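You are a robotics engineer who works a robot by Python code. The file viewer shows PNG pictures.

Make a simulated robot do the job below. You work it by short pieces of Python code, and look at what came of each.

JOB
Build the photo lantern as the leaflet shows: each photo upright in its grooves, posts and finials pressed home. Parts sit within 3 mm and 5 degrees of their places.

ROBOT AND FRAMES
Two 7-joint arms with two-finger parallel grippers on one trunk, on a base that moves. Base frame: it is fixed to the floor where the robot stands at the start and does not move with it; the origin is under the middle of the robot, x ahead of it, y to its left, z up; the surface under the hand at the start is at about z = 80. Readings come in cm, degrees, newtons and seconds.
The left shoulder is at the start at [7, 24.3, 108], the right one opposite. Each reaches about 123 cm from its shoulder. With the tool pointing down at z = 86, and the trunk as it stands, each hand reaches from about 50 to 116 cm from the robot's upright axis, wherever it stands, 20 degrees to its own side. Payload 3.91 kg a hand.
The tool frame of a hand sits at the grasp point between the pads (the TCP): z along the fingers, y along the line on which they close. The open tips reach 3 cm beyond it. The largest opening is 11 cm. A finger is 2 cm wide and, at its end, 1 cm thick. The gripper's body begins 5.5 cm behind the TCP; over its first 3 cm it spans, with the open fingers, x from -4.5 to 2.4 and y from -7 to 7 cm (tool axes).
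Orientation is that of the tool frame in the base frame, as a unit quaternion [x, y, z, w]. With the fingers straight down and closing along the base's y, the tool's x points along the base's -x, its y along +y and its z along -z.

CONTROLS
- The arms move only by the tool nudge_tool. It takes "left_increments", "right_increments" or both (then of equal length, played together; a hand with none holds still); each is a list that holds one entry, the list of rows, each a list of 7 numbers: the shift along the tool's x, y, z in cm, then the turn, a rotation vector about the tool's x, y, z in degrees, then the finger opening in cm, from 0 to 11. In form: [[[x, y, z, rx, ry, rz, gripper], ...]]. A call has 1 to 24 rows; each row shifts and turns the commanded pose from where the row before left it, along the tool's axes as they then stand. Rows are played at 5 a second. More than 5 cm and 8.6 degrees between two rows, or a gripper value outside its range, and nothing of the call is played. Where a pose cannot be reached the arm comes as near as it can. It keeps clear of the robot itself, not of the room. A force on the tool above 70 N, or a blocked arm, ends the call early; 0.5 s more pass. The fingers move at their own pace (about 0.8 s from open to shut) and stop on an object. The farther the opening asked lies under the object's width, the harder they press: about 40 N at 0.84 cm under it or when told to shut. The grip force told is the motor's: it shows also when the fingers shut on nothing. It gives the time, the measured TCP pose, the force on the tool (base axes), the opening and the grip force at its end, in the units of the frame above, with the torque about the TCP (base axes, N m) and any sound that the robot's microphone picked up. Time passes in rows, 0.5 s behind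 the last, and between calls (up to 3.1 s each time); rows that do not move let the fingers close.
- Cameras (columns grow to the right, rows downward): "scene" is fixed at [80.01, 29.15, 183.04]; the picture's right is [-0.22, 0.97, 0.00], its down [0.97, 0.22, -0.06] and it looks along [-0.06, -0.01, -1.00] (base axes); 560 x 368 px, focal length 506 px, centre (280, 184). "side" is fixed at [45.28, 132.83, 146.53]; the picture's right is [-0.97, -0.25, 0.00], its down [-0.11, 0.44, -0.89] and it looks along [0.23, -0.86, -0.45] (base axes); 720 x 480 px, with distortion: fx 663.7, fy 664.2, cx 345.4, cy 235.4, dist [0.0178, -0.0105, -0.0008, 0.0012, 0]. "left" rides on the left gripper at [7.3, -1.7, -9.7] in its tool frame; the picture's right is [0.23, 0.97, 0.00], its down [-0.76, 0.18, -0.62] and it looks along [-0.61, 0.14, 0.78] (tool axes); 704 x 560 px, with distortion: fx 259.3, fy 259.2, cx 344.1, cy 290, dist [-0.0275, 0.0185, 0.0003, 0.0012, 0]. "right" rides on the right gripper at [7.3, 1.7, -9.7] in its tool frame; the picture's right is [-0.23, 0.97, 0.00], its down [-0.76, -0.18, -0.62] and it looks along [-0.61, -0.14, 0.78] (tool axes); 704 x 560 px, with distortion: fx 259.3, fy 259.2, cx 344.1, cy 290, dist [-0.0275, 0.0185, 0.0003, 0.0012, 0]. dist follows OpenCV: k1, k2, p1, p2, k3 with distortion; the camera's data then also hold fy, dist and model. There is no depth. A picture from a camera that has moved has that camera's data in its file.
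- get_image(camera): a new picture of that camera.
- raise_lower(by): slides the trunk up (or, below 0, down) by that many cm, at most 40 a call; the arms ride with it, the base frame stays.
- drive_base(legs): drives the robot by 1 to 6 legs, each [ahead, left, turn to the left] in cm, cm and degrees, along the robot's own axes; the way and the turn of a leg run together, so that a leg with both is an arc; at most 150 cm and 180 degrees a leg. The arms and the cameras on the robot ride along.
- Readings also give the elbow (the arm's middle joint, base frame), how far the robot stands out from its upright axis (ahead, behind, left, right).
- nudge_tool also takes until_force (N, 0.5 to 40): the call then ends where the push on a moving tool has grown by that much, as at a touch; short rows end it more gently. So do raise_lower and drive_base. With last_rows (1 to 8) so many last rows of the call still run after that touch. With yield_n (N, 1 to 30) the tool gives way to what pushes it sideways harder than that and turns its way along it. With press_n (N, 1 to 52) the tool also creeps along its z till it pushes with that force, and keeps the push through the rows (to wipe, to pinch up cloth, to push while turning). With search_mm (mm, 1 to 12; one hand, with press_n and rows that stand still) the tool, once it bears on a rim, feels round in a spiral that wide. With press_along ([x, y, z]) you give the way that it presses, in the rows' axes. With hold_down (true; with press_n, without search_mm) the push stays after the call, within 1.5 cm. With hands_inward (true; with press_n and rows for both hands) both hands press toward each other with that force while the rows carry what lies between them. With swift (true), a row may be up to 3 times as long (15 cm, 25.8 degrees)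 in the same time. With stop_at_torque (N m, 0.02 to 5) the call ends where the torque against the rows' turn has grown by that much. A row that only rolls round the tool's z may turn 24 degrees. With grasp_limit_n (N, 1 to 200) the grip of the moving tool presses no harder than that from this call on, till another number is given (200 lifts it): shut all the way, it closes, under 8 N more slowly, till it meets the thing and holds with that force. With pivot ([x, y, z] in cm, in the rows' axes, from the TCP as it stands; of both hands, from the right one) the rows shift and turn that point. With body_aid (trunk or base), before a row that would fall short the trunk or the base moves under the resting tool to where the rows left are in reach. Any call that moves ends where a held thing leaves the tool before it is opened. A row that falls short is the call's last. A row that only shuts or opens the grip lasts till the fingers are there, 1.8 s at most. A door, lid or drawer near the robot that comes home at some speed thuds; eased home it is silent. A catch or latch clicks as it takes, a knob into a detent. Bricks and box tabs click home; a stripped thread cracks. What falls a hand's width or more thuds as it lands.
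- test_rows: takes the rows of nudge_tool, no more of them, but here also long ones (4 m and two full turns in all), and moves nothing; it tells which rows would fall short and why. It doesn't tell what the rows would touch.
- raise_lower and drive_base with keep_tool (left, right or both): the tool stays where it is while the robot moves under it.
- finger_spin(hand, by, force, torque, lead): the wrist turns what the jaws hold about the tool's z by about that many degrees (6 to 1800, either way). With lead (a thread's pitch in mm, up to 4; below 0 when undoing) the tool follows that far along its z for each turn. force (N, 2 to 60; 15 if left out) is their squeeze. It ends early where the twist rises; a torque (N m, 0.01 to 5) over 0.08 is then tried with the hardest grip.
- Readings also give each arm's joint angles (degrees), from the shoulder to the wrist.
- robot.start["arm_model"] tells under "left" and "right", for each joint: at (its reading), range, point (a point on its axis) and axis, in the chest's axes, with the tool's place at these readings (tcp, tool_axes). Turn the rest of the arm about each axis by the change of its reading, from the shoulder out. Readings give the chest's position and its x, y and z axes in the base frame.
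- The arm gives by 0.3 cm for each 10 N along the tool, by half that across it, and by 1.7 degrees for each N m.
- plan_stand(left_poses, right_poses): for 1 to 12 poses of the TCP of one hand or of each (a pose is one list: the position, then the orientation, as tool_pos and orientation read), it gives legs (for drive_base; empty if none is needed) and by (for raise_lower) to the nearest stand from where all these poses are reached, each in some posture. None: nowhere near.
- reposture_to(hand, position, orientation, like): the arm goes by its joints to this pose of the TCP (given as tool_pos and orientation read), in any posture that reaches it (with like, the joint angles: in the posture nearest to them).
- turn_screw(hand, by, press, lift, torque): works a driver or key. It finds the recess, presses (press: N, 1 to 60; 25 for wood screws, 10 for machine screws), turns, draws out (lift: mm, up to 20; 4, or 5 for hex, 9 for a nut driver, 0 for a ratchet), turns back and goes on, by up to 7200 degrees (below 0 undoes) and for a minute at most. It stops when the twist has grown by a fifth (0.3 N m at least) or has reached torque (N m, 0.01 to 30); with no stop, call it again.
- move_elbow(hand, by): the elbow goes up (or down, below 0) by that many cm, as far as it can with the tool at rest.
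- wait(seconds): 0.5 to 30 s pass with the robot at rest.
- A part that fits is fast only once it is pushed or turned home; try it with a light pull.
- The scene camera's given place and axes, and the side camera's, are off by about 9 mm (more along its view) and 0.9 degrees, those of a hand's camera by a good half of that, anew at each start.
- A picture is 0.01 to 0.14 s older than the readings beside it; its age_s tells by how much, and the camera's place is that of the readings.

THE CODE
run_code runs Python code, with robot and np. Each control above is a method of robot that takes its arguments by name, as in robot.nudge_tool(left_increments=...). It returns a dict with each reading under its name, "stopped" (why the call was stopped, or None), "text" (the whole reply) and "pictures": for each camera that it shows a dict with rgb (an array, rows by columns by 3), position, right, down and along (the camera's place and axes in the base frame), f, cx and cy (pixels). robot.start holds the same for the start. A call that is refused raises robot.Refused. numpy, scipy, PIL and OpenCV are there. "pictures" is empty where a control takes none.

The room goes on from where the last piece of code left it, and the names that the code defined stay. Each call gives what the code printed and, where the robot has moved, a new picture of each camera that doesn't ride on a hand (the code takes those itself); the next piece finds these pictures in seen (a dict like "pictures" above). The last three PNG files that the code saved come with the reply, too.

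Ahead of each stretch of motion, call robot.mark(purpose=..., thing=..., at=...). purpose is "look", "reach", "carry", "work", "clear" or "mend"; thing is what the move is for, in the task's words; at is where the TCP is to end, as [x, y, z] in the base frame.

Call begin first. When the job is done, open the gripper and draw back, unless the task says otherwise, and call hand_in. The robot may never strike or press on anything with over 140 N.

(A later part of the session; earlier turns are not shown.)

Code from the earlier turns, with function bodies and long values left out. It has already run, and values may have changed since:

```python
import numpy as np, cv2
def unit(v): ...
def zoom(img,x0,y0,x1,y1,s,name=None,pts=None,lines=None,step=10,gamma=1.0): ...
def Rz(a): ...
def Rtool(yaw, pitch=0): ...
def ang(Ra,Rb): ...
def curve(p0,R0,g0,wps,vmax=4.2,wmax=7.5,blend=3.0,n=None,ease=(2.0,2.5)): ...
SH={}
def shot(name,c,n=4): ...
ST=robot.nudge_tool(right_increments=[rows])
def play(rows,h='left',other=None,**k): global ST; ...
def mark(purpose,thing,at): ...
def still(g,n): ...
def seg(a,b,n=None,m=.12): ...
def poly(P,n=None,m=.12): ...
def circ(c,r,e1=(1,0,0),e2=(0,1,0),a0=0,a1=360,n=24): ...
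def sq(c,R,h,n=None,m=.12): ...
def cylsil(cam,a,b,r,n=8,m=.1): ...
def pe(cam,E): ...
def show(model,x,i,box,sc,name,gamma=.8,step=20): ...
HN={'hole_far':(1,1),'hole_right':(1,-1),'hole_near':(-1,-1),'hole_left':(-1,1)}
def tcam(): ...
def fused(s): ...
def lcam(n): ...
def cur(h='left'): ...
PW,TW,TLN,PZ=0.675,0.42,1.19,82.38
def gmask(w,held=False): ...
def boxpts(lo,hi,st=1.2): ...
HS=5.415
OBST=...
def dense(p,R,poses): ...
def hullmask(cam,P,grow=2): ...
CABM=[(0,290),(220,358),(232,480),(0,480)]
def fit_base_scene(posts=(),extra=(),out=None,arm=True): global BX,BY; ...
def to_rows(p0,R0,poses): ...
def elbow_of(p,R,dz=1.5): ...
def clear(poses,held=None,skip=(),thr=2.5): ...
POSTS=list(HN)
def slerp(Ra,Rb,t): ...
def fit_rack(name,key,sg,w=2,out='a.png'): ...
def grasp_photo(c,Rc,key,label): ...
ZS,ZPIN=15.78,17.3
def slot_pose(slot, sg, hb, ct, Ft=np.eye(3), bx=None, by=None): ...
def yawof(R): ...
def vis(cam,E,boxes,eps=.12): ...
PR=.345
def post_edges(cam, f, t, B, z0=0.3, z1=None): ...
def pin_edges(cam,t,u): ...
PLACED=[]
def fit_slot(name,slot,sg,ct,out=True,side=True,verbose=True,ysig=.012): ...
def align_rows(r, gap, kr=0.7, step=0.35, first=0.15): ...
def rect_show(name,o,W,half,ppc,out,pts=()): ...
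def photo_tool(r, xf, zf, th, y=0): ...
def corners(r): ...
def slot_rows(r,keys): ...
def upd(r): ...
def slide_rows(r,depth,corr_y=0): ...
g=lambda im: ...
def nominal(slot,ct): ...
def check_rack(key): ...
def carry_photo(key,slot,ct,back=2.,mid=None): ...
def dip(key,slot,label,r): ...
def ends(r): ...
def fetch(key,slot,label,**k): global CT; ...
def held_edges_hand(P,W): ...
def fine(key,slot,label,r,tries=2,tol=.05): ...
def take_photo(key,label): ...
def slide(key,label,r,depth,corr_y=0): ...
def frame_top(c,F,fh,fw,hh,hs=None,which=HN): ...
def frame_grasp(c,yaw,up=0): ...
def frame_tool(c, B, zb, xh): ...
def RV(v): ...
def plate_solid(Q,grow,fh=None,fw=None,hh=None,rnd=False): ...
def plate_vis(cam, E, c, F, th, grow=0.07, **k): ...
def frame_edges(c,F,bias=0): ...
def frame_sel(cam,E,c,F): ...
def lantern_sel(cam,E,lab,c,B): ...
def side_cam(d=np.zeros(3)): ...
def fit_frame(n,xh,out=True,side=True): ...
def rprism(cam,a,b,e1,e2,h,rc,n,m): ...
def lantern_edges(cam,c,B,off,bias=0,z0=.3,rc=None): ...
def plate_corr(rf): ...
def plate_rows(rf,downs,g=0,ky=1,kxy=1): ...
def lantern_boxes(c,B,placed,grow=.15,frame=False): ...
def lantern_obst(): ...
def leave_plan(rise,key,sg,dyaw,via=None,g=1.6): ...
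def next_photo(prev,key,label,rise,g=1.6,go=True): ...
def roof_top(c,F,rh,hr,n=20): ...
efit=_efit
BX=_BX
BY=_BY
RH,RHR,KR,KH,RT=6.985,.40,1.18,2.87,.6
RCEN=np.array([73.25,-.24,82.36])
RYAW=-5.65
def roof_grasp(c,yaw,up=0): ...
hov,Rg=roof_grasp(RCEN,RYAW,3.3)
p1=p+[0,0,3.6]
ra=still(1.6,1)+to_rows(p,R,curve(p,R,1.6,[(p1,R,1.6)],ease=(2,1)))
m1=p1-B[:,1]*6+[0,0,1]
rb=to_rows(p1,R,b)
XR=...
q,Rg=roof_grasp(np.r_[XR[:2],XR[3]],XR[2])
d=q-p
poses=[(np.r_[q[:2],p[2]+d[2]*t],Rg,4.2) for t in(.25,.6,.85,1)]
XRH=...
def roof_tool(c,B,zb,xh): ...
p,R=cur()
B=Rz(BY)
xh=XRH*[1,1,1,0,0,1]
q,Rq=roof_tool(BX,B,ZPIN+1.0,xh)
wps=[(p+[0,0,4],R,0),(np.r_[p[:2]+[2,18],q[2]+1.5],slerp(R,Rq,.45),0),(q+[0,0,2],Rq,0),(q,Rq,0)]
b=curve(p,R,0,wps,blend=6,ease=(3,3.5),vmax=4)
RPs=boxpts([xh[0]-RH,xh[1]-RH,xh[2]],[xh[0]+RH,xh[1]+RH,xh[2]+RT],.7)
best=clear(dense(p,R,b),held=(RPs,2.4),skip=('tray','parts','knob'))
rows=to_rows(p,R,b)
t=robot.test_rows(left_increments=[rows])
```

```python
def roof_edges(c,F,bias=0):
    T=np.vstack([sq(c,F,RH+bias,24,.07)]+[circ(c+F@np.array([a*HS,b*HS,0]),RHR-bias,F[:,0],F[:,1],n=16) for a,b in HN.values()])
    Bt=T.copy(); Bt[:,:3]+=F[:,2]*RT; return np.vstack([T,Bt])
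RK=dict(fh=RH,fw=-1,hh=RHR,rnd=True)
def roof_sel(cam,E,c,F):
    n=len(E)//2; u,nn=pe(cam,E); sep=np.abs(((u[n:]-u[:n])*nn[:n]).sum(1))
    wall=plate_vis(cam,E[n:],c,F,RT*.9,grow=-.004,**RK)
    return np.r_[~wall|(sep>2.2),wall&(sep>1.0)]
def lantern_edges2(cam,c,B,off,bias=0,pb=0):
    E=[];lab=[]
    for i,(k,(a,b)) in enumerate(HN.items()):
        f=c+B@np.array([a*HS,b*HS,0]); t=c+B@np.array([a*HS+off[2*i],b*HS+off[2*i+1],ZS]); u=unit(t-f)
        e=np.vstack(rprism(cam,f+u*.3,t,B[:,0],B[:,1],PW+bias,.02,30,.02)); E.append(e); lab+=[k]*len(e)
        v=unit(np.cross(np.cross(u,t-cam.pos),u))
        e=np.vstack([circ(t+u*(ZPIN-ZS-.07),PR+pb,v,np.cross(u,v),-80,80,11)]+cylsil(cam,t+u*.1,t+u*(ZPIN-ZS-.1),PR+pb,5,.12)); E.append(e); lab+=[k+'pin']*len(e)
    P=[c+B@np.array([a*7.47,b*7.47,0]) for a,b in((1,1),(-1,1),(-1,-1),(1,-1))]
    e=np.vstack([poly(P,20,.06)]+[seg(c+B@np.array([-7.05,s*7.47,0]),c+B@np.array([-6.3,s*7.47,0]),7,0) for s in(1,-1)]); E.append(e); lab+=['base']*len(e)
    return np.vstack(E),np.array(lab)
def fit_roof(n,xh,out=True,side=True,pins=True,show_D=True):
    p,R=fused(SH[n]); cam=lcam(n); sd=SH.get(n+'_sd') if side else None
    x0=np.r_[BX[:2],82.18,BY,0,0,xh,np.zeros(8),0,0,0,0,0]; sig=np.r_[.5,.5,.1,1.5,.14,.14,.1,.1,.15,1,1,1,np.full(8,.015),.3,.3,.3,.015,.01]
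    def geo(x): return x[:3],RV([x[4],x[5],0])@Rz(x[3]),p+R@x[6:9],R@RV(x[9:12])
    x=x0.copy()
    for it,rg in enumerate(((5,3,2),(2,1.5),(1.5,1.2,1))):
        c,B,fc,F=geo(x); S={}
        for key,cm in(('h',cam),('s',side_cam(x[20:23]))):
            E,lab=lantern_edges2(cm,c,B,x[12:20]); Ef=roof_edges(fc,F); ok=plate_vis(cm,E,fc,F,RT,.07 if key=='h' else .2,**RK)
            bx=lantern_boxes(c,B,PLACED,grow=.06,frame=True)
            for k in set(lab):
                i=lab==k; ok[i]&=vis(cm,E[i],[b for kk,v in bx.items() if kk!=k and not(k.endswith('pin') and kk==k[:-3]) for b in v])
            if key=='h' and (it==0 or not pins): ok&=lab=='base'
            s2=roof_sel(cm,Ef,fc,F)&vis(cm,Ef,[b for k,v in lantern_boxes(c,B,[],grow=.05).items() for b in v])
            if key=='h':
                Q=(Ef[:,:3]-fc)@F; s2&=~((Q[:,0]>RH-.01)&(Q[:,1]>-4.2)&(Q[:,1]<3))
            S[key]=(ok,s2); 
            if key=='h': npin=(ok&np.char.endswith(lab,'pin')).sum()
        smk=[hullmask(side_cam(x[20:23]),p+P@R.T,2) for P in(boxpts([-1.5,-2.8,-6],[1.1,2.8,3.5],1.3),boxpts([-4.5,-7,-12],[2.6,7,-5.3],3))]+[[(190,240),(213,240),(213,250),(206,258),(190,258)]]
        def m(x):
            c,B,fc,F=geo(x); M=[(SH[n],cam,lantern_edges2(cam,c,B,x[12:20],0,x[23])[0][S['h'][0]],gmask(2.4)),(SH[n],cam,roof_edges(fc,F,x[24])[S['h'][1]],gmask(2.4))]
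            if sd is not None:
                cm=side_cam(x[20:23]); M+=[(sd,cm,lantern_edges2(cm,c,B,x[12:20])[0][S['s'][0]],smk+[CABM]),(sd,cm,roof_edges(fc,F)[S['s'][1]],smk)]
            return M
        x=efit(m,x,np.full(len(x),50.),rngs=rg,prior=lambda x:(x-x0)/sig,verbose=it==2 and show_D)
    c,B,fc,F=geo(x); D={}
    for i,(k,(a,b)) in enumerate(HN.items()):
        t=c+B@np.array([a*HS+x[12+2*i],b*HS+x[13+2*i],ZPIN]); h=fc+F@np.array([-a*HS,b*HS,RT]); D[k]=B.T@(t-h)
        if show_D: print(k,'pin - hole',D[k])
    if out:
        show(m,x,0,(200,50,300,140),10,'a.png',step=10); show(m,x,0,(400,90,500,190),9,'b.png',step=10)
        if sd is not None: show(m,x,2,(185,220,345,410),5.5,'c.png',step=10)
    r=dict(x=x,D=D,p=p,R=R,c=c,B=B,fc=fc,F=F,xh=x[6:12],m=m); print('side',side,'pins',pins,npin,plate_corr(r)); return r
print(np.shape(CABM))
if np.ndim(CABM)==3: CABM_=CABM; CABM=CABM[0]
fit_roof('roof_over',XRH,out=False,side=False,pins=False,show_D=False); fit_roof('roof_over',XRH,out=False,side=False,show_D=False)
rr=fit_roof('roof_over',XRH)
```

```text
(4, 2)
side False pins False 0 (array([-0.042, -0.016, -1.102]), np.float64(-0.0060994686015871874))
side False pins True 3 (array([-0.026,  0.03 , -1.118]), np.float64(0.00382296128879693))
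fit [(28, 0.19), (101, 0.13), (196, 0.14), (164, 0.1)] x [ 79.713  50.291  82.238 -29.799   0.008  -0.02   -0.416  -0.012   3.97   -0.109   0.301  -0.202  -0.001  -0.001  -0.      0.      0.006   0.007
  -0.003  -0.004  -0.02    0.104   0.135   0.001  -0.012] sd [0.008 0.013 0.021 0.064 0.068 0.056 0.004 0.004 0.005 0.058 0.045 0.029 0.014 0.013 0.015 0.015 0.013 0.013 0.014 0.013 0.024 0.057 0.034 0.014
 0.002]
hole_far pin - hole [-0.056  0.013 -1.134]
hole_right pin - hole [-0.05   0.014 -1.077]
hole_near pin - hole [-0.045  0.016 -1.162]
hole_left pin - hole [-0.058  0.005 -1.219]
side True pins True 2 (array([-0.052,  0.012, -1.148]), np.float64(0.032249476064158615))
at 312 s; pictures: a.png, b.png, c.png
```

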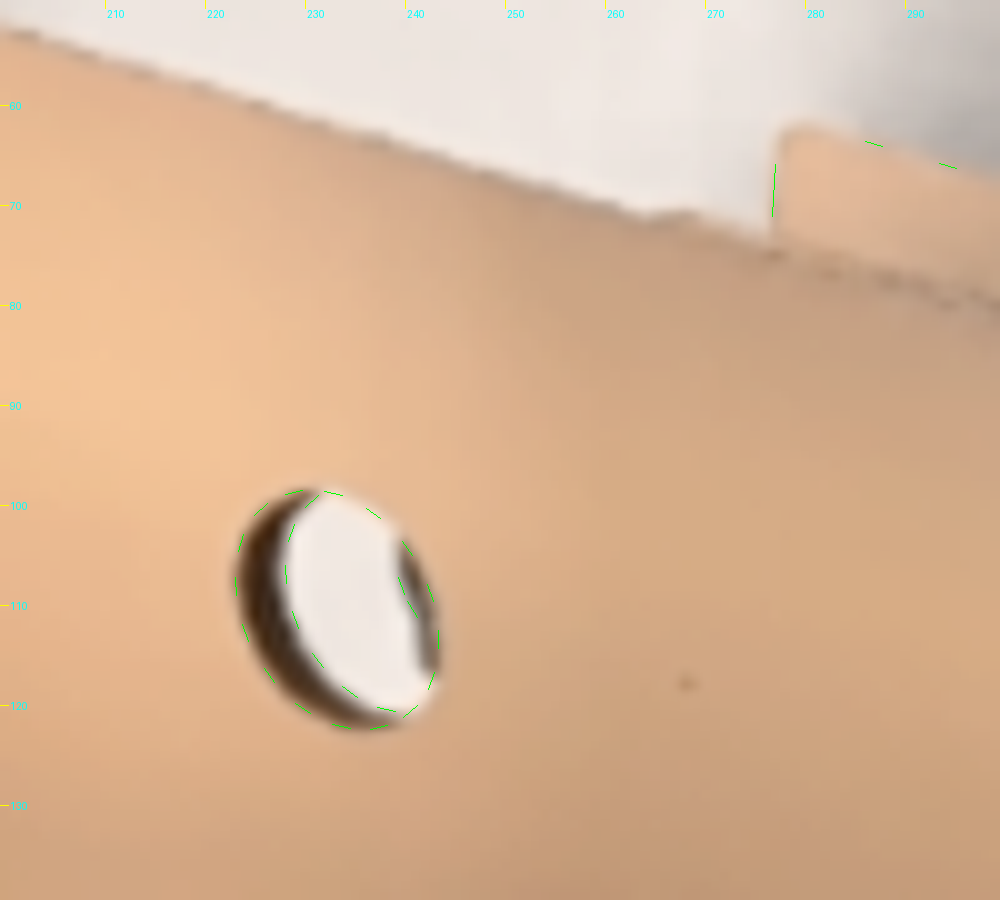

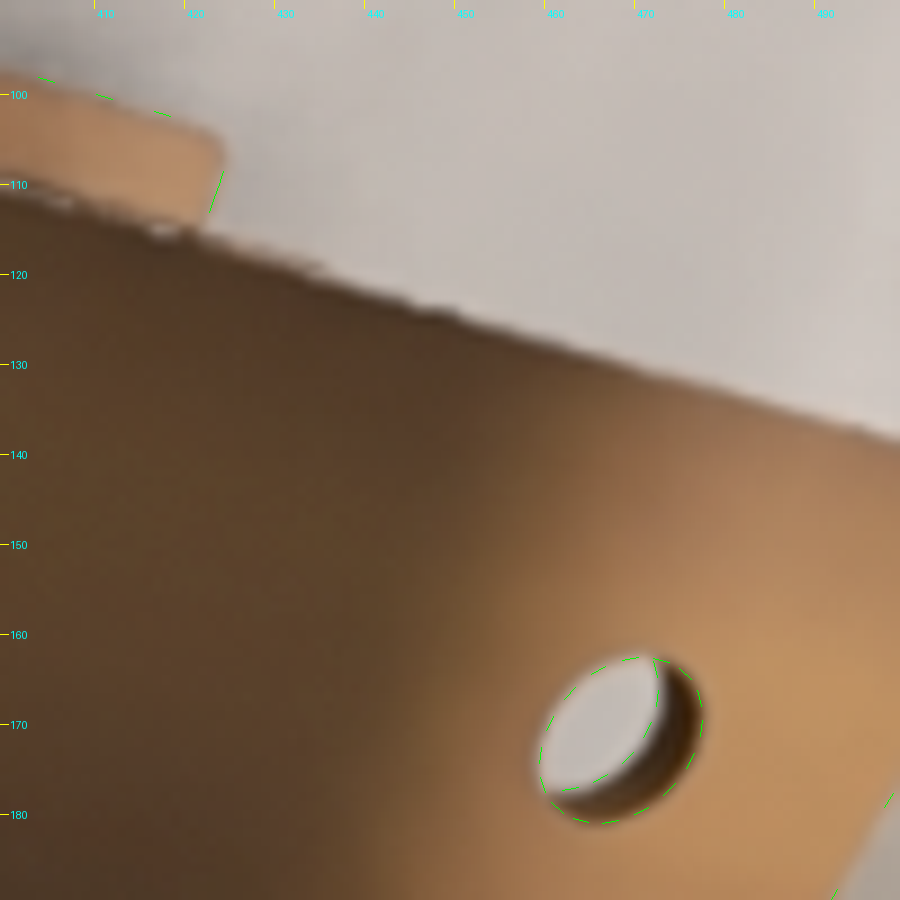

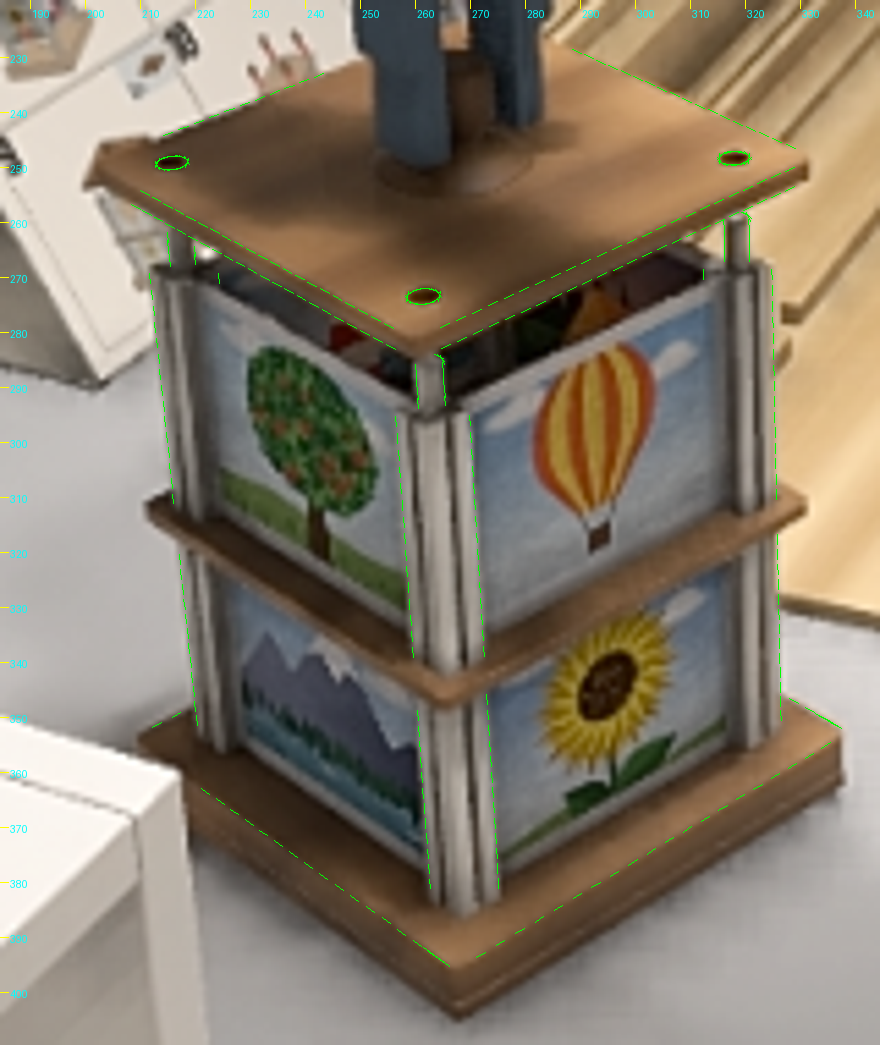

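```python
upd(rr); rows,q=plate_rows(rr,[.3,.35,.2],ky=0,kxy=.7); mark('carry','roof',q); play(rows,until_force=4)
shot('roof_low','left'); shot('roof_low_sd','side',6)
fit_roof('roof_low',rr['xh'],out=False,side=False,pins=False,show_D=False); fit_roof('roof_low',rr['xh'],out=False,side=False,show_D=False)
rr=fit_roof('roof_low',rr['xh'])
```

```text
left [79.27, 50.16, 104.49] [0.26, 0.966, 0.002, -0.001] F [0.4, -0.4, -1.6] T [-0.02, -0.02, -0.02] w 2.27 ff 39.5 J [105.5, 63.4, -93.6, 92.3, 97.0, -99.7, -0.7] elb [33.68, 71.1, 115.16] stop None t 312.9
["left joints allow a turn about the tool's z of: [170.0, -170.0]", 'stops so far: 1, the hardest at 76 N']
side False pins False 0 (array([-0.231,  0.099, -0.336]), np.float64(0.07408686901610433))
side False pins True 9 (array([-0.205,  0.106, -0.387]), np.float64(0.04245602735064913))
fit [(34, 0.19), (101, 0.14), (177, 0.12), (168, 0.1)] x [ 79.616  50.341  82.16  -29.774   0.067   0.019  -0.417  -0.017   3.97   -0.202   0.277  -0.191   0.001   0.001   0.     -0.      0.003   0.006
   0.002  -0.01   -0.102   0.125   0.042  -0.     -0.012] sd [0.008 0.012 0.02  0.061 0.065 0.054 0.004 0.004 0.005 0.059 0.046 0.03  0.014 0.014 0.015 0.015 0.013 0.013 0.014 0.013 0.025 0.06  0.036 0.011
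 0.002]
hole_far pin - hole [-0.217  0.129 -0.386]
hole_right pin - hole [-0.212  0.127 -0.326]
hole_near pin - hole [-0.209  0.127 -0.399]
hole_left pin - hole [-0.216  0.112 -0.458]
side True pins True 8 (array([-0.214,  0.124, -0.392]), np.float64(0.03824844528110092))
at 313 s; pictures: scene, side, a.png, b.png, c.png
```

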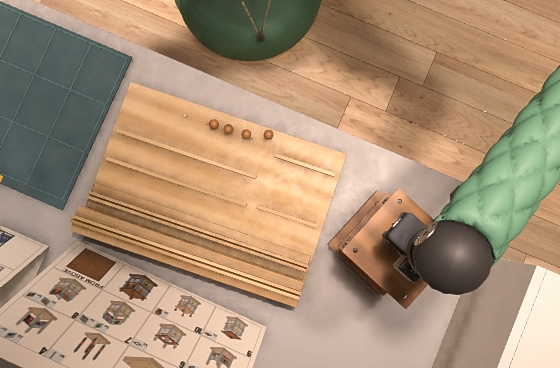

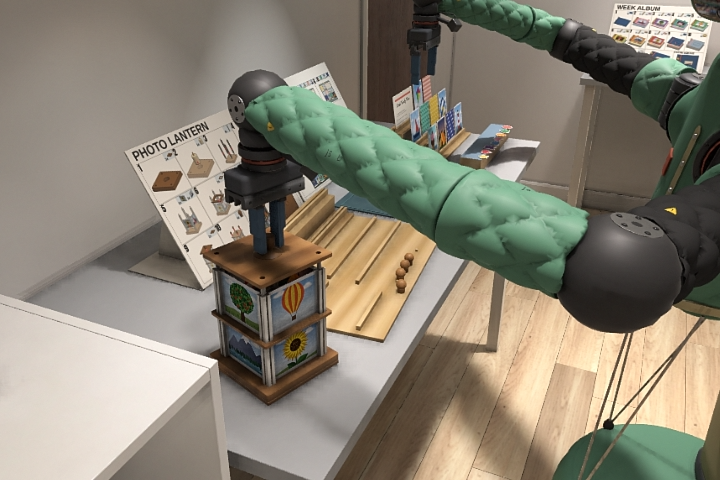

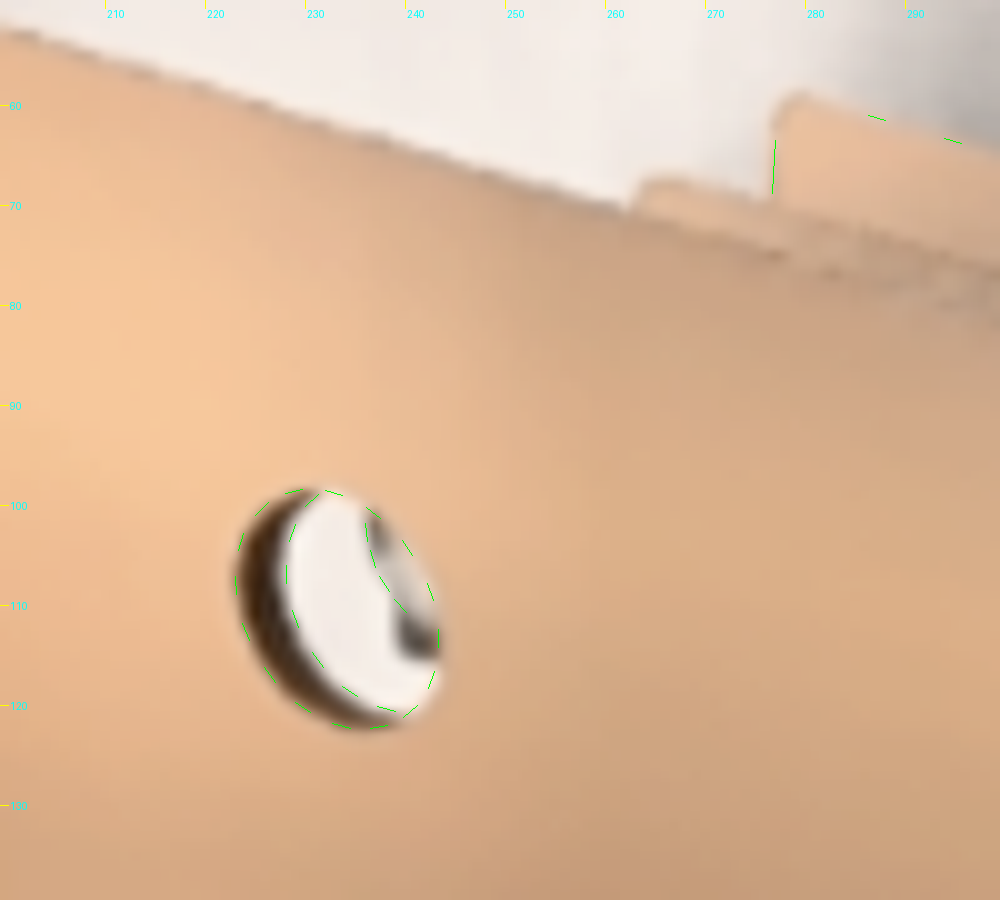

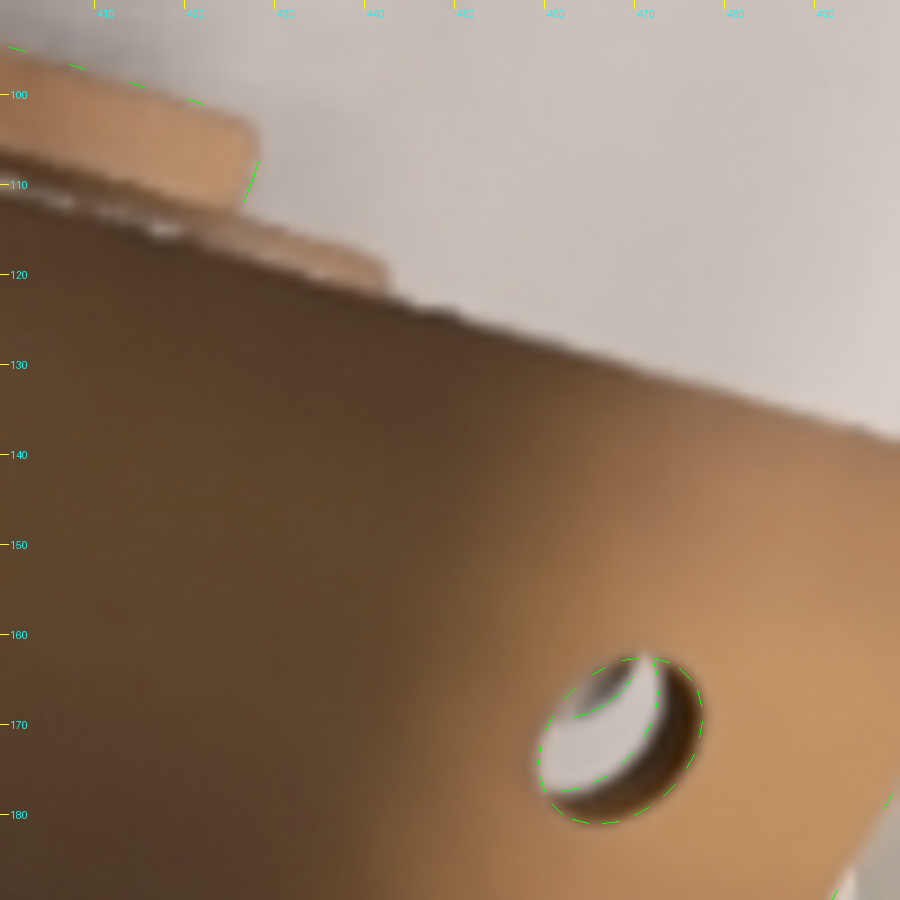

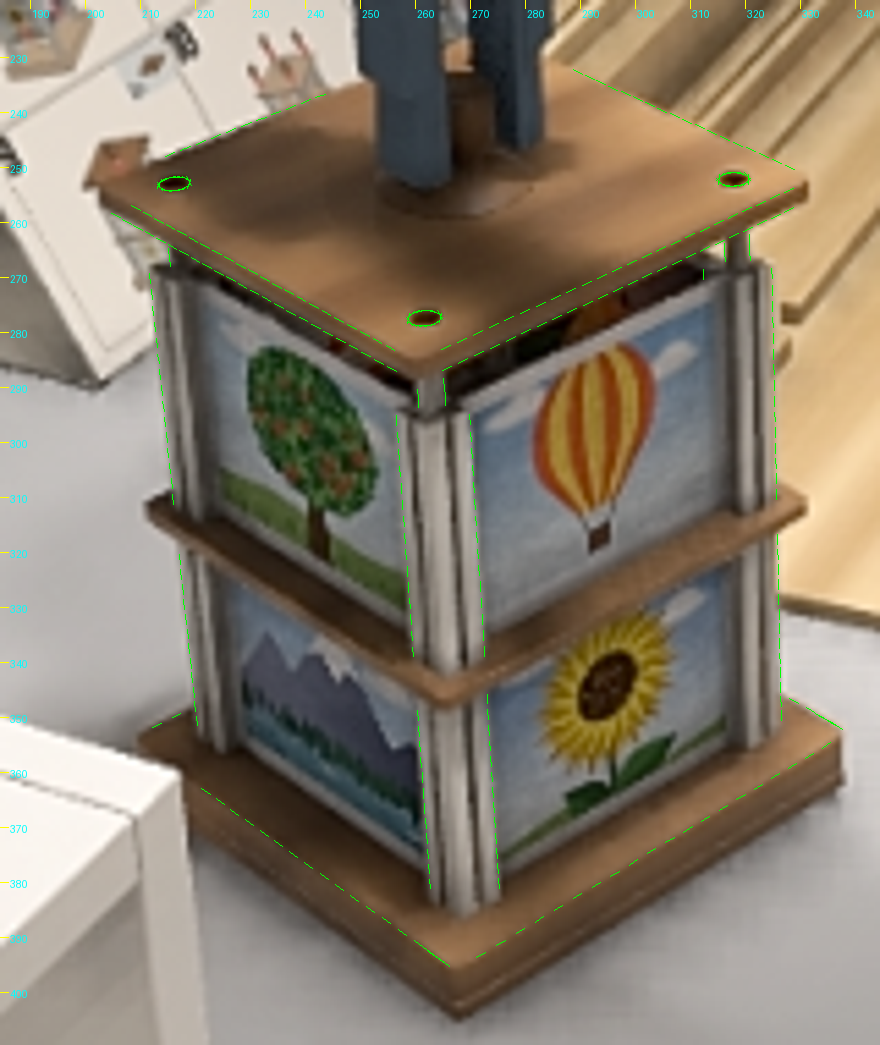

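```python
upd(rr); rows,q=plate_rows(rr,[.08,.07],ky=0,kxy=.95); mark('carry','roof',q); play(rows,until_force=4)
shot('roof_low2','left'); shot('roof_low2_sd','side',6)
fit_roof('roof_low2',rr['xh'],out=False,side=False,show_D=False)
rr=fit_roof('roof_low2',rr['xh'])
```

```text
left [79.02, 50.32, 104.22] [0.26, 0.966, 0.002, -0.001] F [-0.2, -0.1, -0.6] T [-0.02, 0.04, -0.01] w 2.27 ff 40.1 J [105.4, 63.6, -93.6, 92.6, 96.9, -99.6, -0.7] elb [33.22, 70.98, 115.06] stop None t 313.7
["left joints allow a turn about the tool's z of: [170.0, -170.0]", 'stops so far: 1, the hardest at 76 N']
side False pins True 9 (array([ 0.013,  0.177, -0.202]), np.float64(-0.0032815245840341362))
fit [(37, 0.14), (102, 0.15), (175, 0.12), (172, 0.09)] x [ 79.731  50.397  82.11  -29.776   0.108   0.035  -0.418  -0.012   3.97   -0.116   0.327  -0.197   0.001   0.001   0.      0.      0.003   0.004
   0.004  -0.011   0.014   0.177  -0.007   0.005  -0.012] sd [0.008 0.012 0.019 0.059 0.057 0.047 0.004 0.004 0.005 0.058 0.044 0.029 0.014 0.013 0.015 0.015 0.012 0.012 0.013 0.012 0.024 0.06  0.036 0.01
 0.002]
hole_far pin - hole [ 0.024  0.185 -0.255]
hole_right pin - hole [ 0.029  0.184 -0.206]
hole_near pin - hole [ 0.031  0.183 -0.273]
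hole_left pin - hole [ 0.027  0.168 -0.322]
side True pins True 11 (array([ 0.028,  0.18 , -0.264]), np.float64(0.03465785771319538))
at 314 s; pictures: scene, side, a.png, b.png, c.png
```

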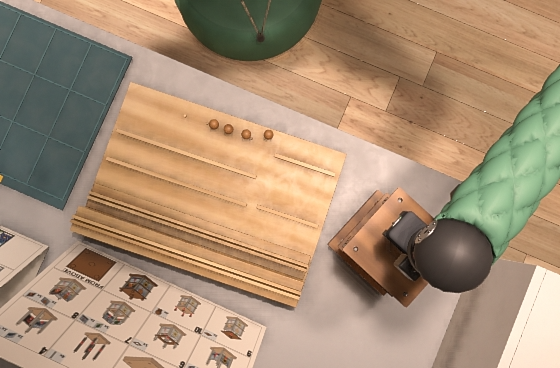

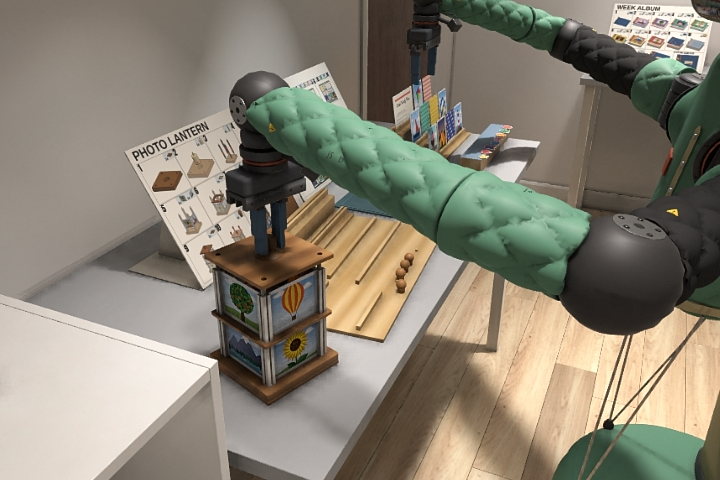

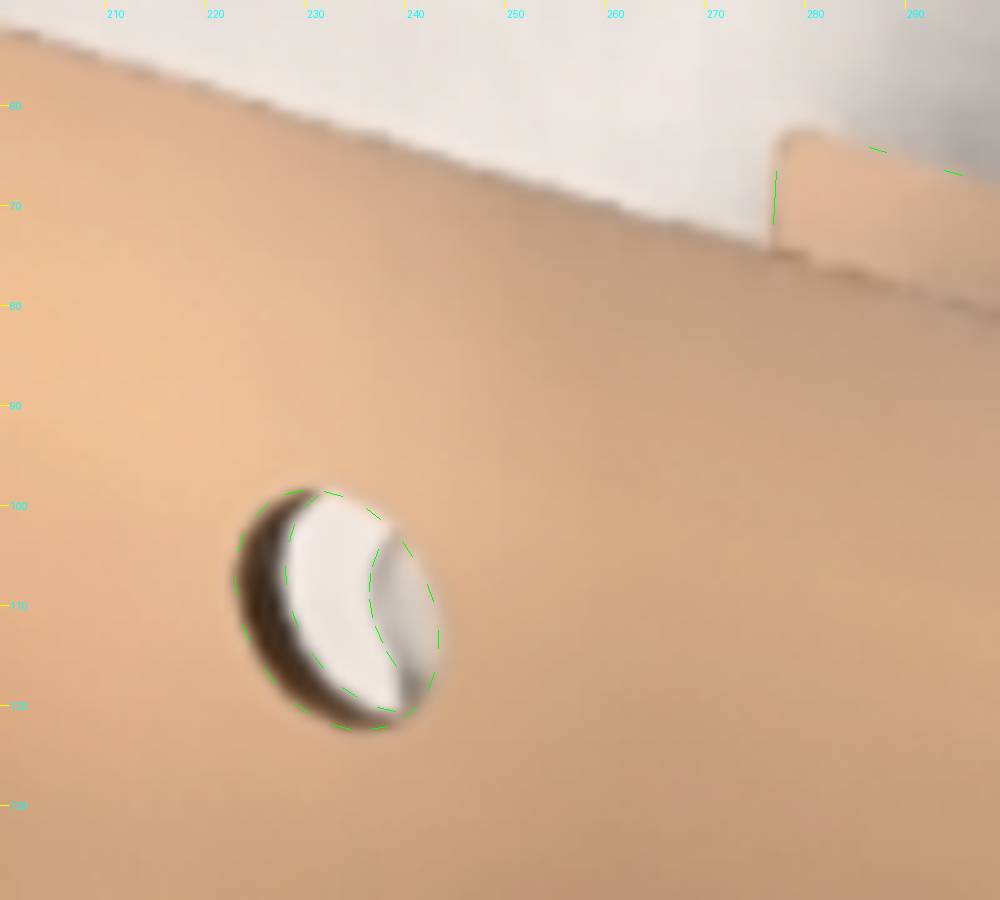

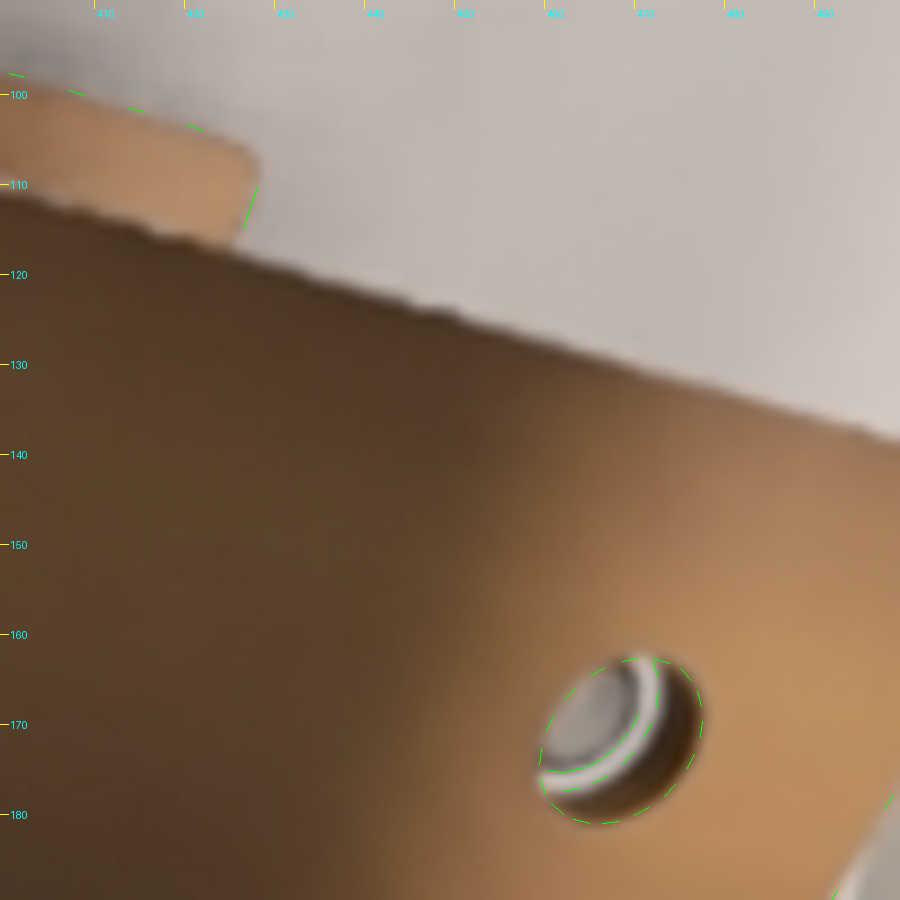

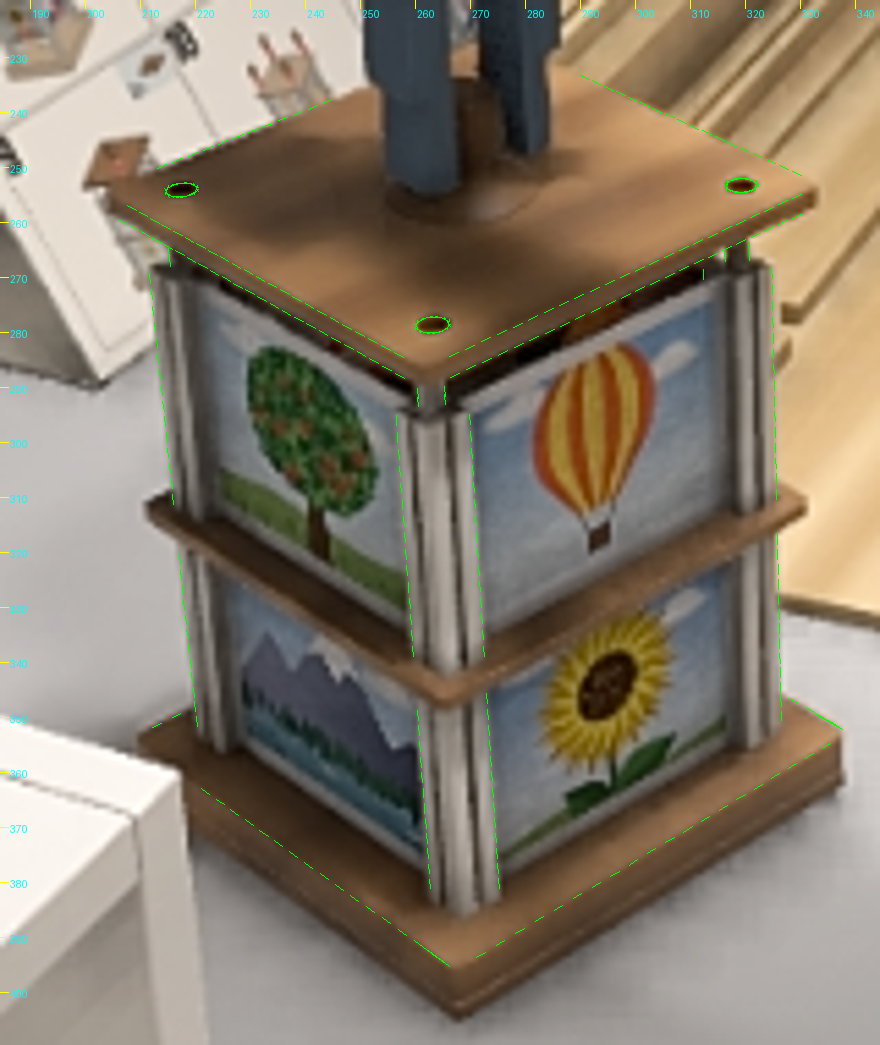

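```python
upd(rr); rows,q=plate_rows(rr,[.03,.03],ky=0,kxy=.85); mark('carry','roof',q); play(rows,until_force=4)
shot('roof_low3','left'); shot('roof_low3_sd','side',6)
fit_roof('roof_low3',rr['xh'],out=False,side=False,show_D=False)
rr=fit_roof('roof_low3',rr['xh'])
```

```text
left [79.2, 50.71, 104.35] [0.258, 0.966, 0.001, 0.0] F [1.2, 0.3, -0.6] T [0.02, 0.03, -0.03] w 2.27 ff 39.8 J [105.4, 63.7, -93.5, 92.3, 96.9, -99.7, -1.0] elb [33.22, 70.98, 115.06] stop None t 314.3
["left joints allow a turn about the tool's z of: [170.0, -170.0]", 'stops so far: 1, the hardest at 76 N']
side False pins True 13 (array([ 0.075, -0.032, -0.216]), np.float64(0.02692889215659623))
fit [(36, 0.16), (103, 0.14), (173, 0.14), (169, 0.08)] x [ 79.71   50.503  82.187 -29.722   0.064   0.012  -0.417  -0.02    3.974  -0.25    0.332  -0.197   0.001   0.002   0.      0.      0.007  -0.004
  -0.001  -0.002  -0.026   0.321   0.1     0.006  -0.012] sd [0.008 0.013 0.02  0.06  0.057 0.047 0.004 0.004 0.005 0.058 0.044 0.029 0.014 0.014 0.015 0.015 0.012 0.013 0.013 0.012 0.024 0.06  0.036 0.009
 0.002]
hole_far pin - hole [ 0.086 -0.027 -0.268]
hole_right pin - hole [ 0.075 -0.029 -0.21 ]
hole_near pin - hole [ 0.082 -0.024 -0.274]
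hole_left pin - hole [ 0.082 -0.022 -0.332]
side True pins True 12 (array([ 0.081, -0.025, -0.271]), np.float64(-0.027341411234453345))
at 314 s; pictures: scene, side, a.png, b.png, c.png
```

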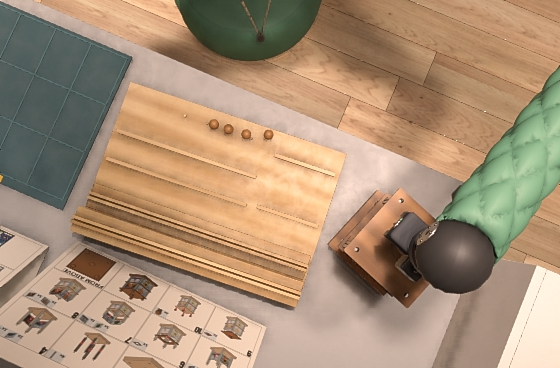

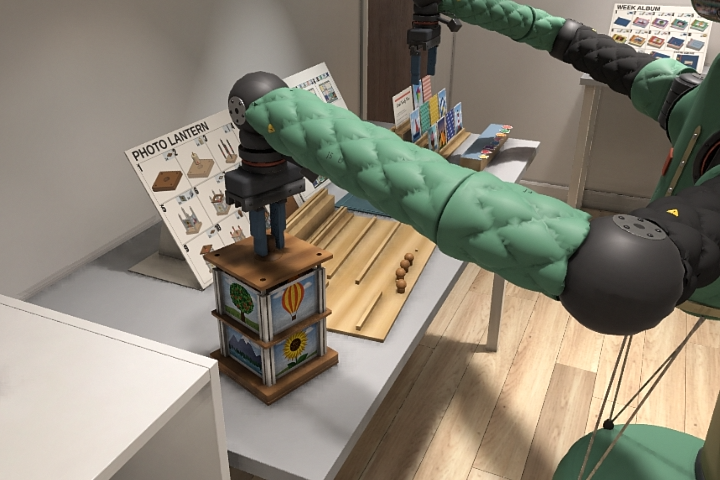

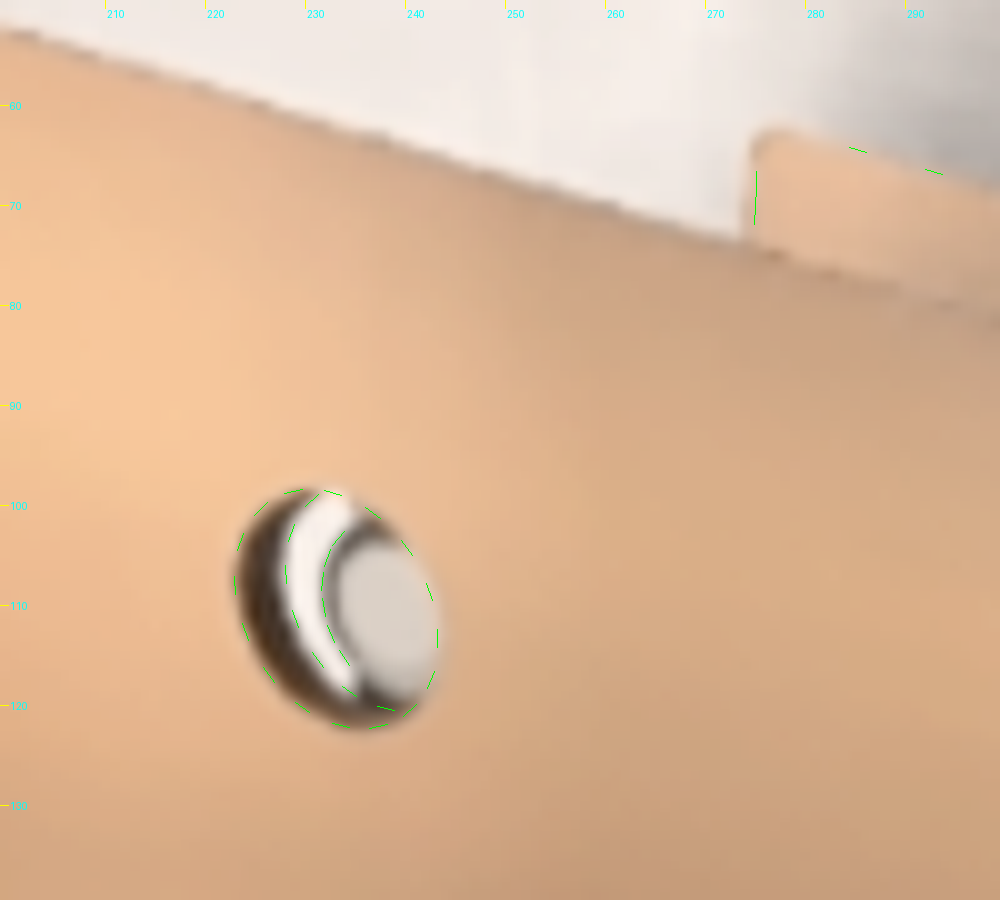

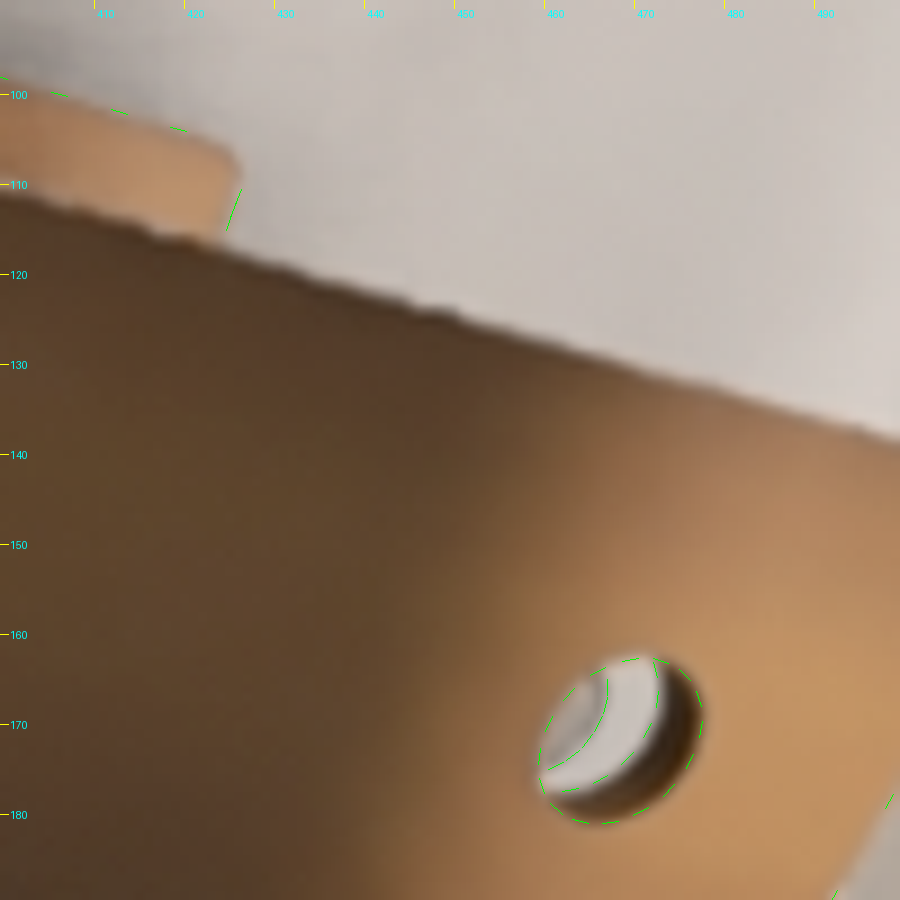

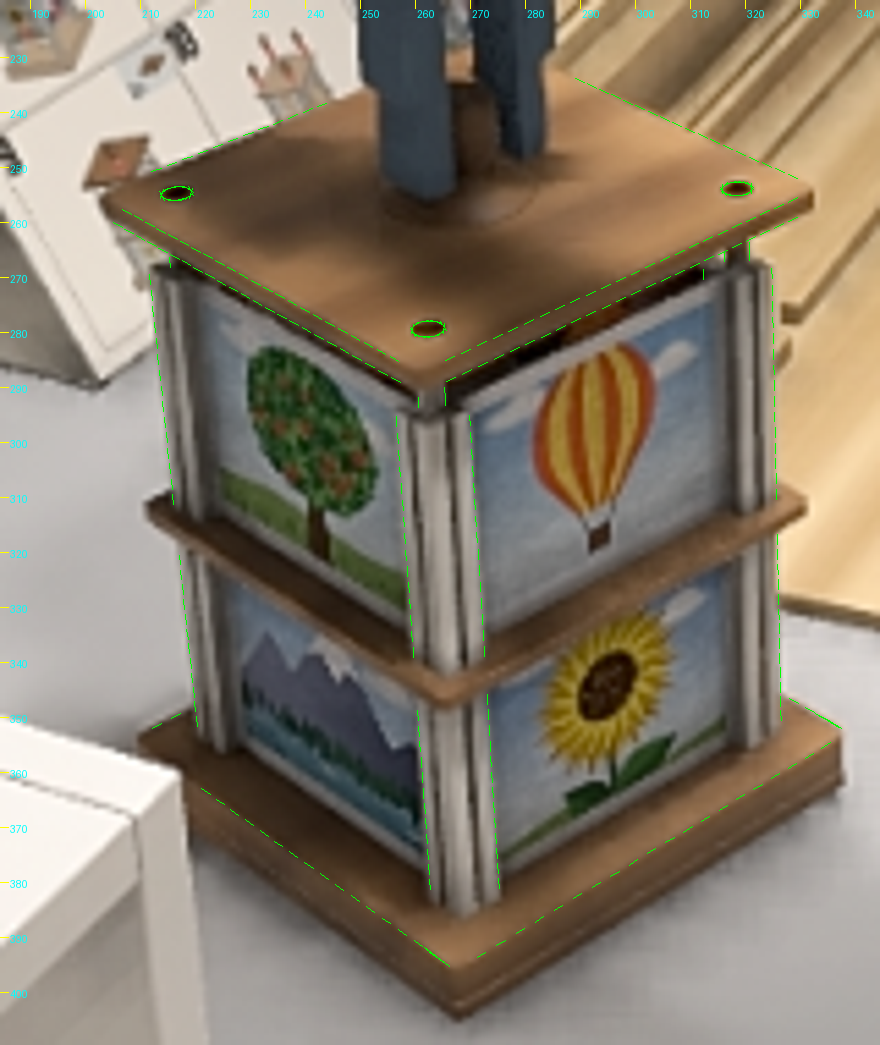

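```python
upd(rr); Dm,yaw=plate_corr(rr); tot=-Dm[2]+ZPIN-ZS
st=[.08]+[.12]*4+[.27]*3+[.16]*5; print(sum(st),tot)
rows,q=plate_rows(rr,st,ky=0,kxy=.6); q=q+[0,0,sum(st)-tot]
mark('work','roof',q); play(rows,until_force=4); print('end - planned',cur()[0]-q)
shot('roof_in','left'); zoom(SH['roof_in'],150,0,570,250,2.8,'a.png',gamma=.8,step=20); zoom(shot('roof_in_sd','side',6),185,220,345,410,5.5,'c.png',gamma=.8)
```

```text
2.17 1.7910752287732752
left [79.25, 50.56, 102.57] [0.259, 0.966, 0.0, 0.0] F [0.2, -0.2, 0.7] T [-0.03, 0.03, 0.01] w 2.27 ff 39.5 J [104.0, 63.9, -93.5, 92.7, 96.3, -98.5, -1.0] elb [33.3, 71.14, 114.55] stop stopped in row 13 (left hand): the force on the tool changed by as much as was asked; the commanded pose now lies on the row's line, as far along as the tool got t 317.3
["left joints allow a turn about the tool's z of: [170.0, -170.0]", 'stops so far: 1, the hardest at 76 N', "stopped in row 13 (left hand): the force on the tool changed by as much as was asked; the commanded pose now lies on the row's line, as far along as the tool got"]
end - planned [ 0.104 -0.11   0.033]
at 317 s; pictures: scene, side, a.png, c.png
```

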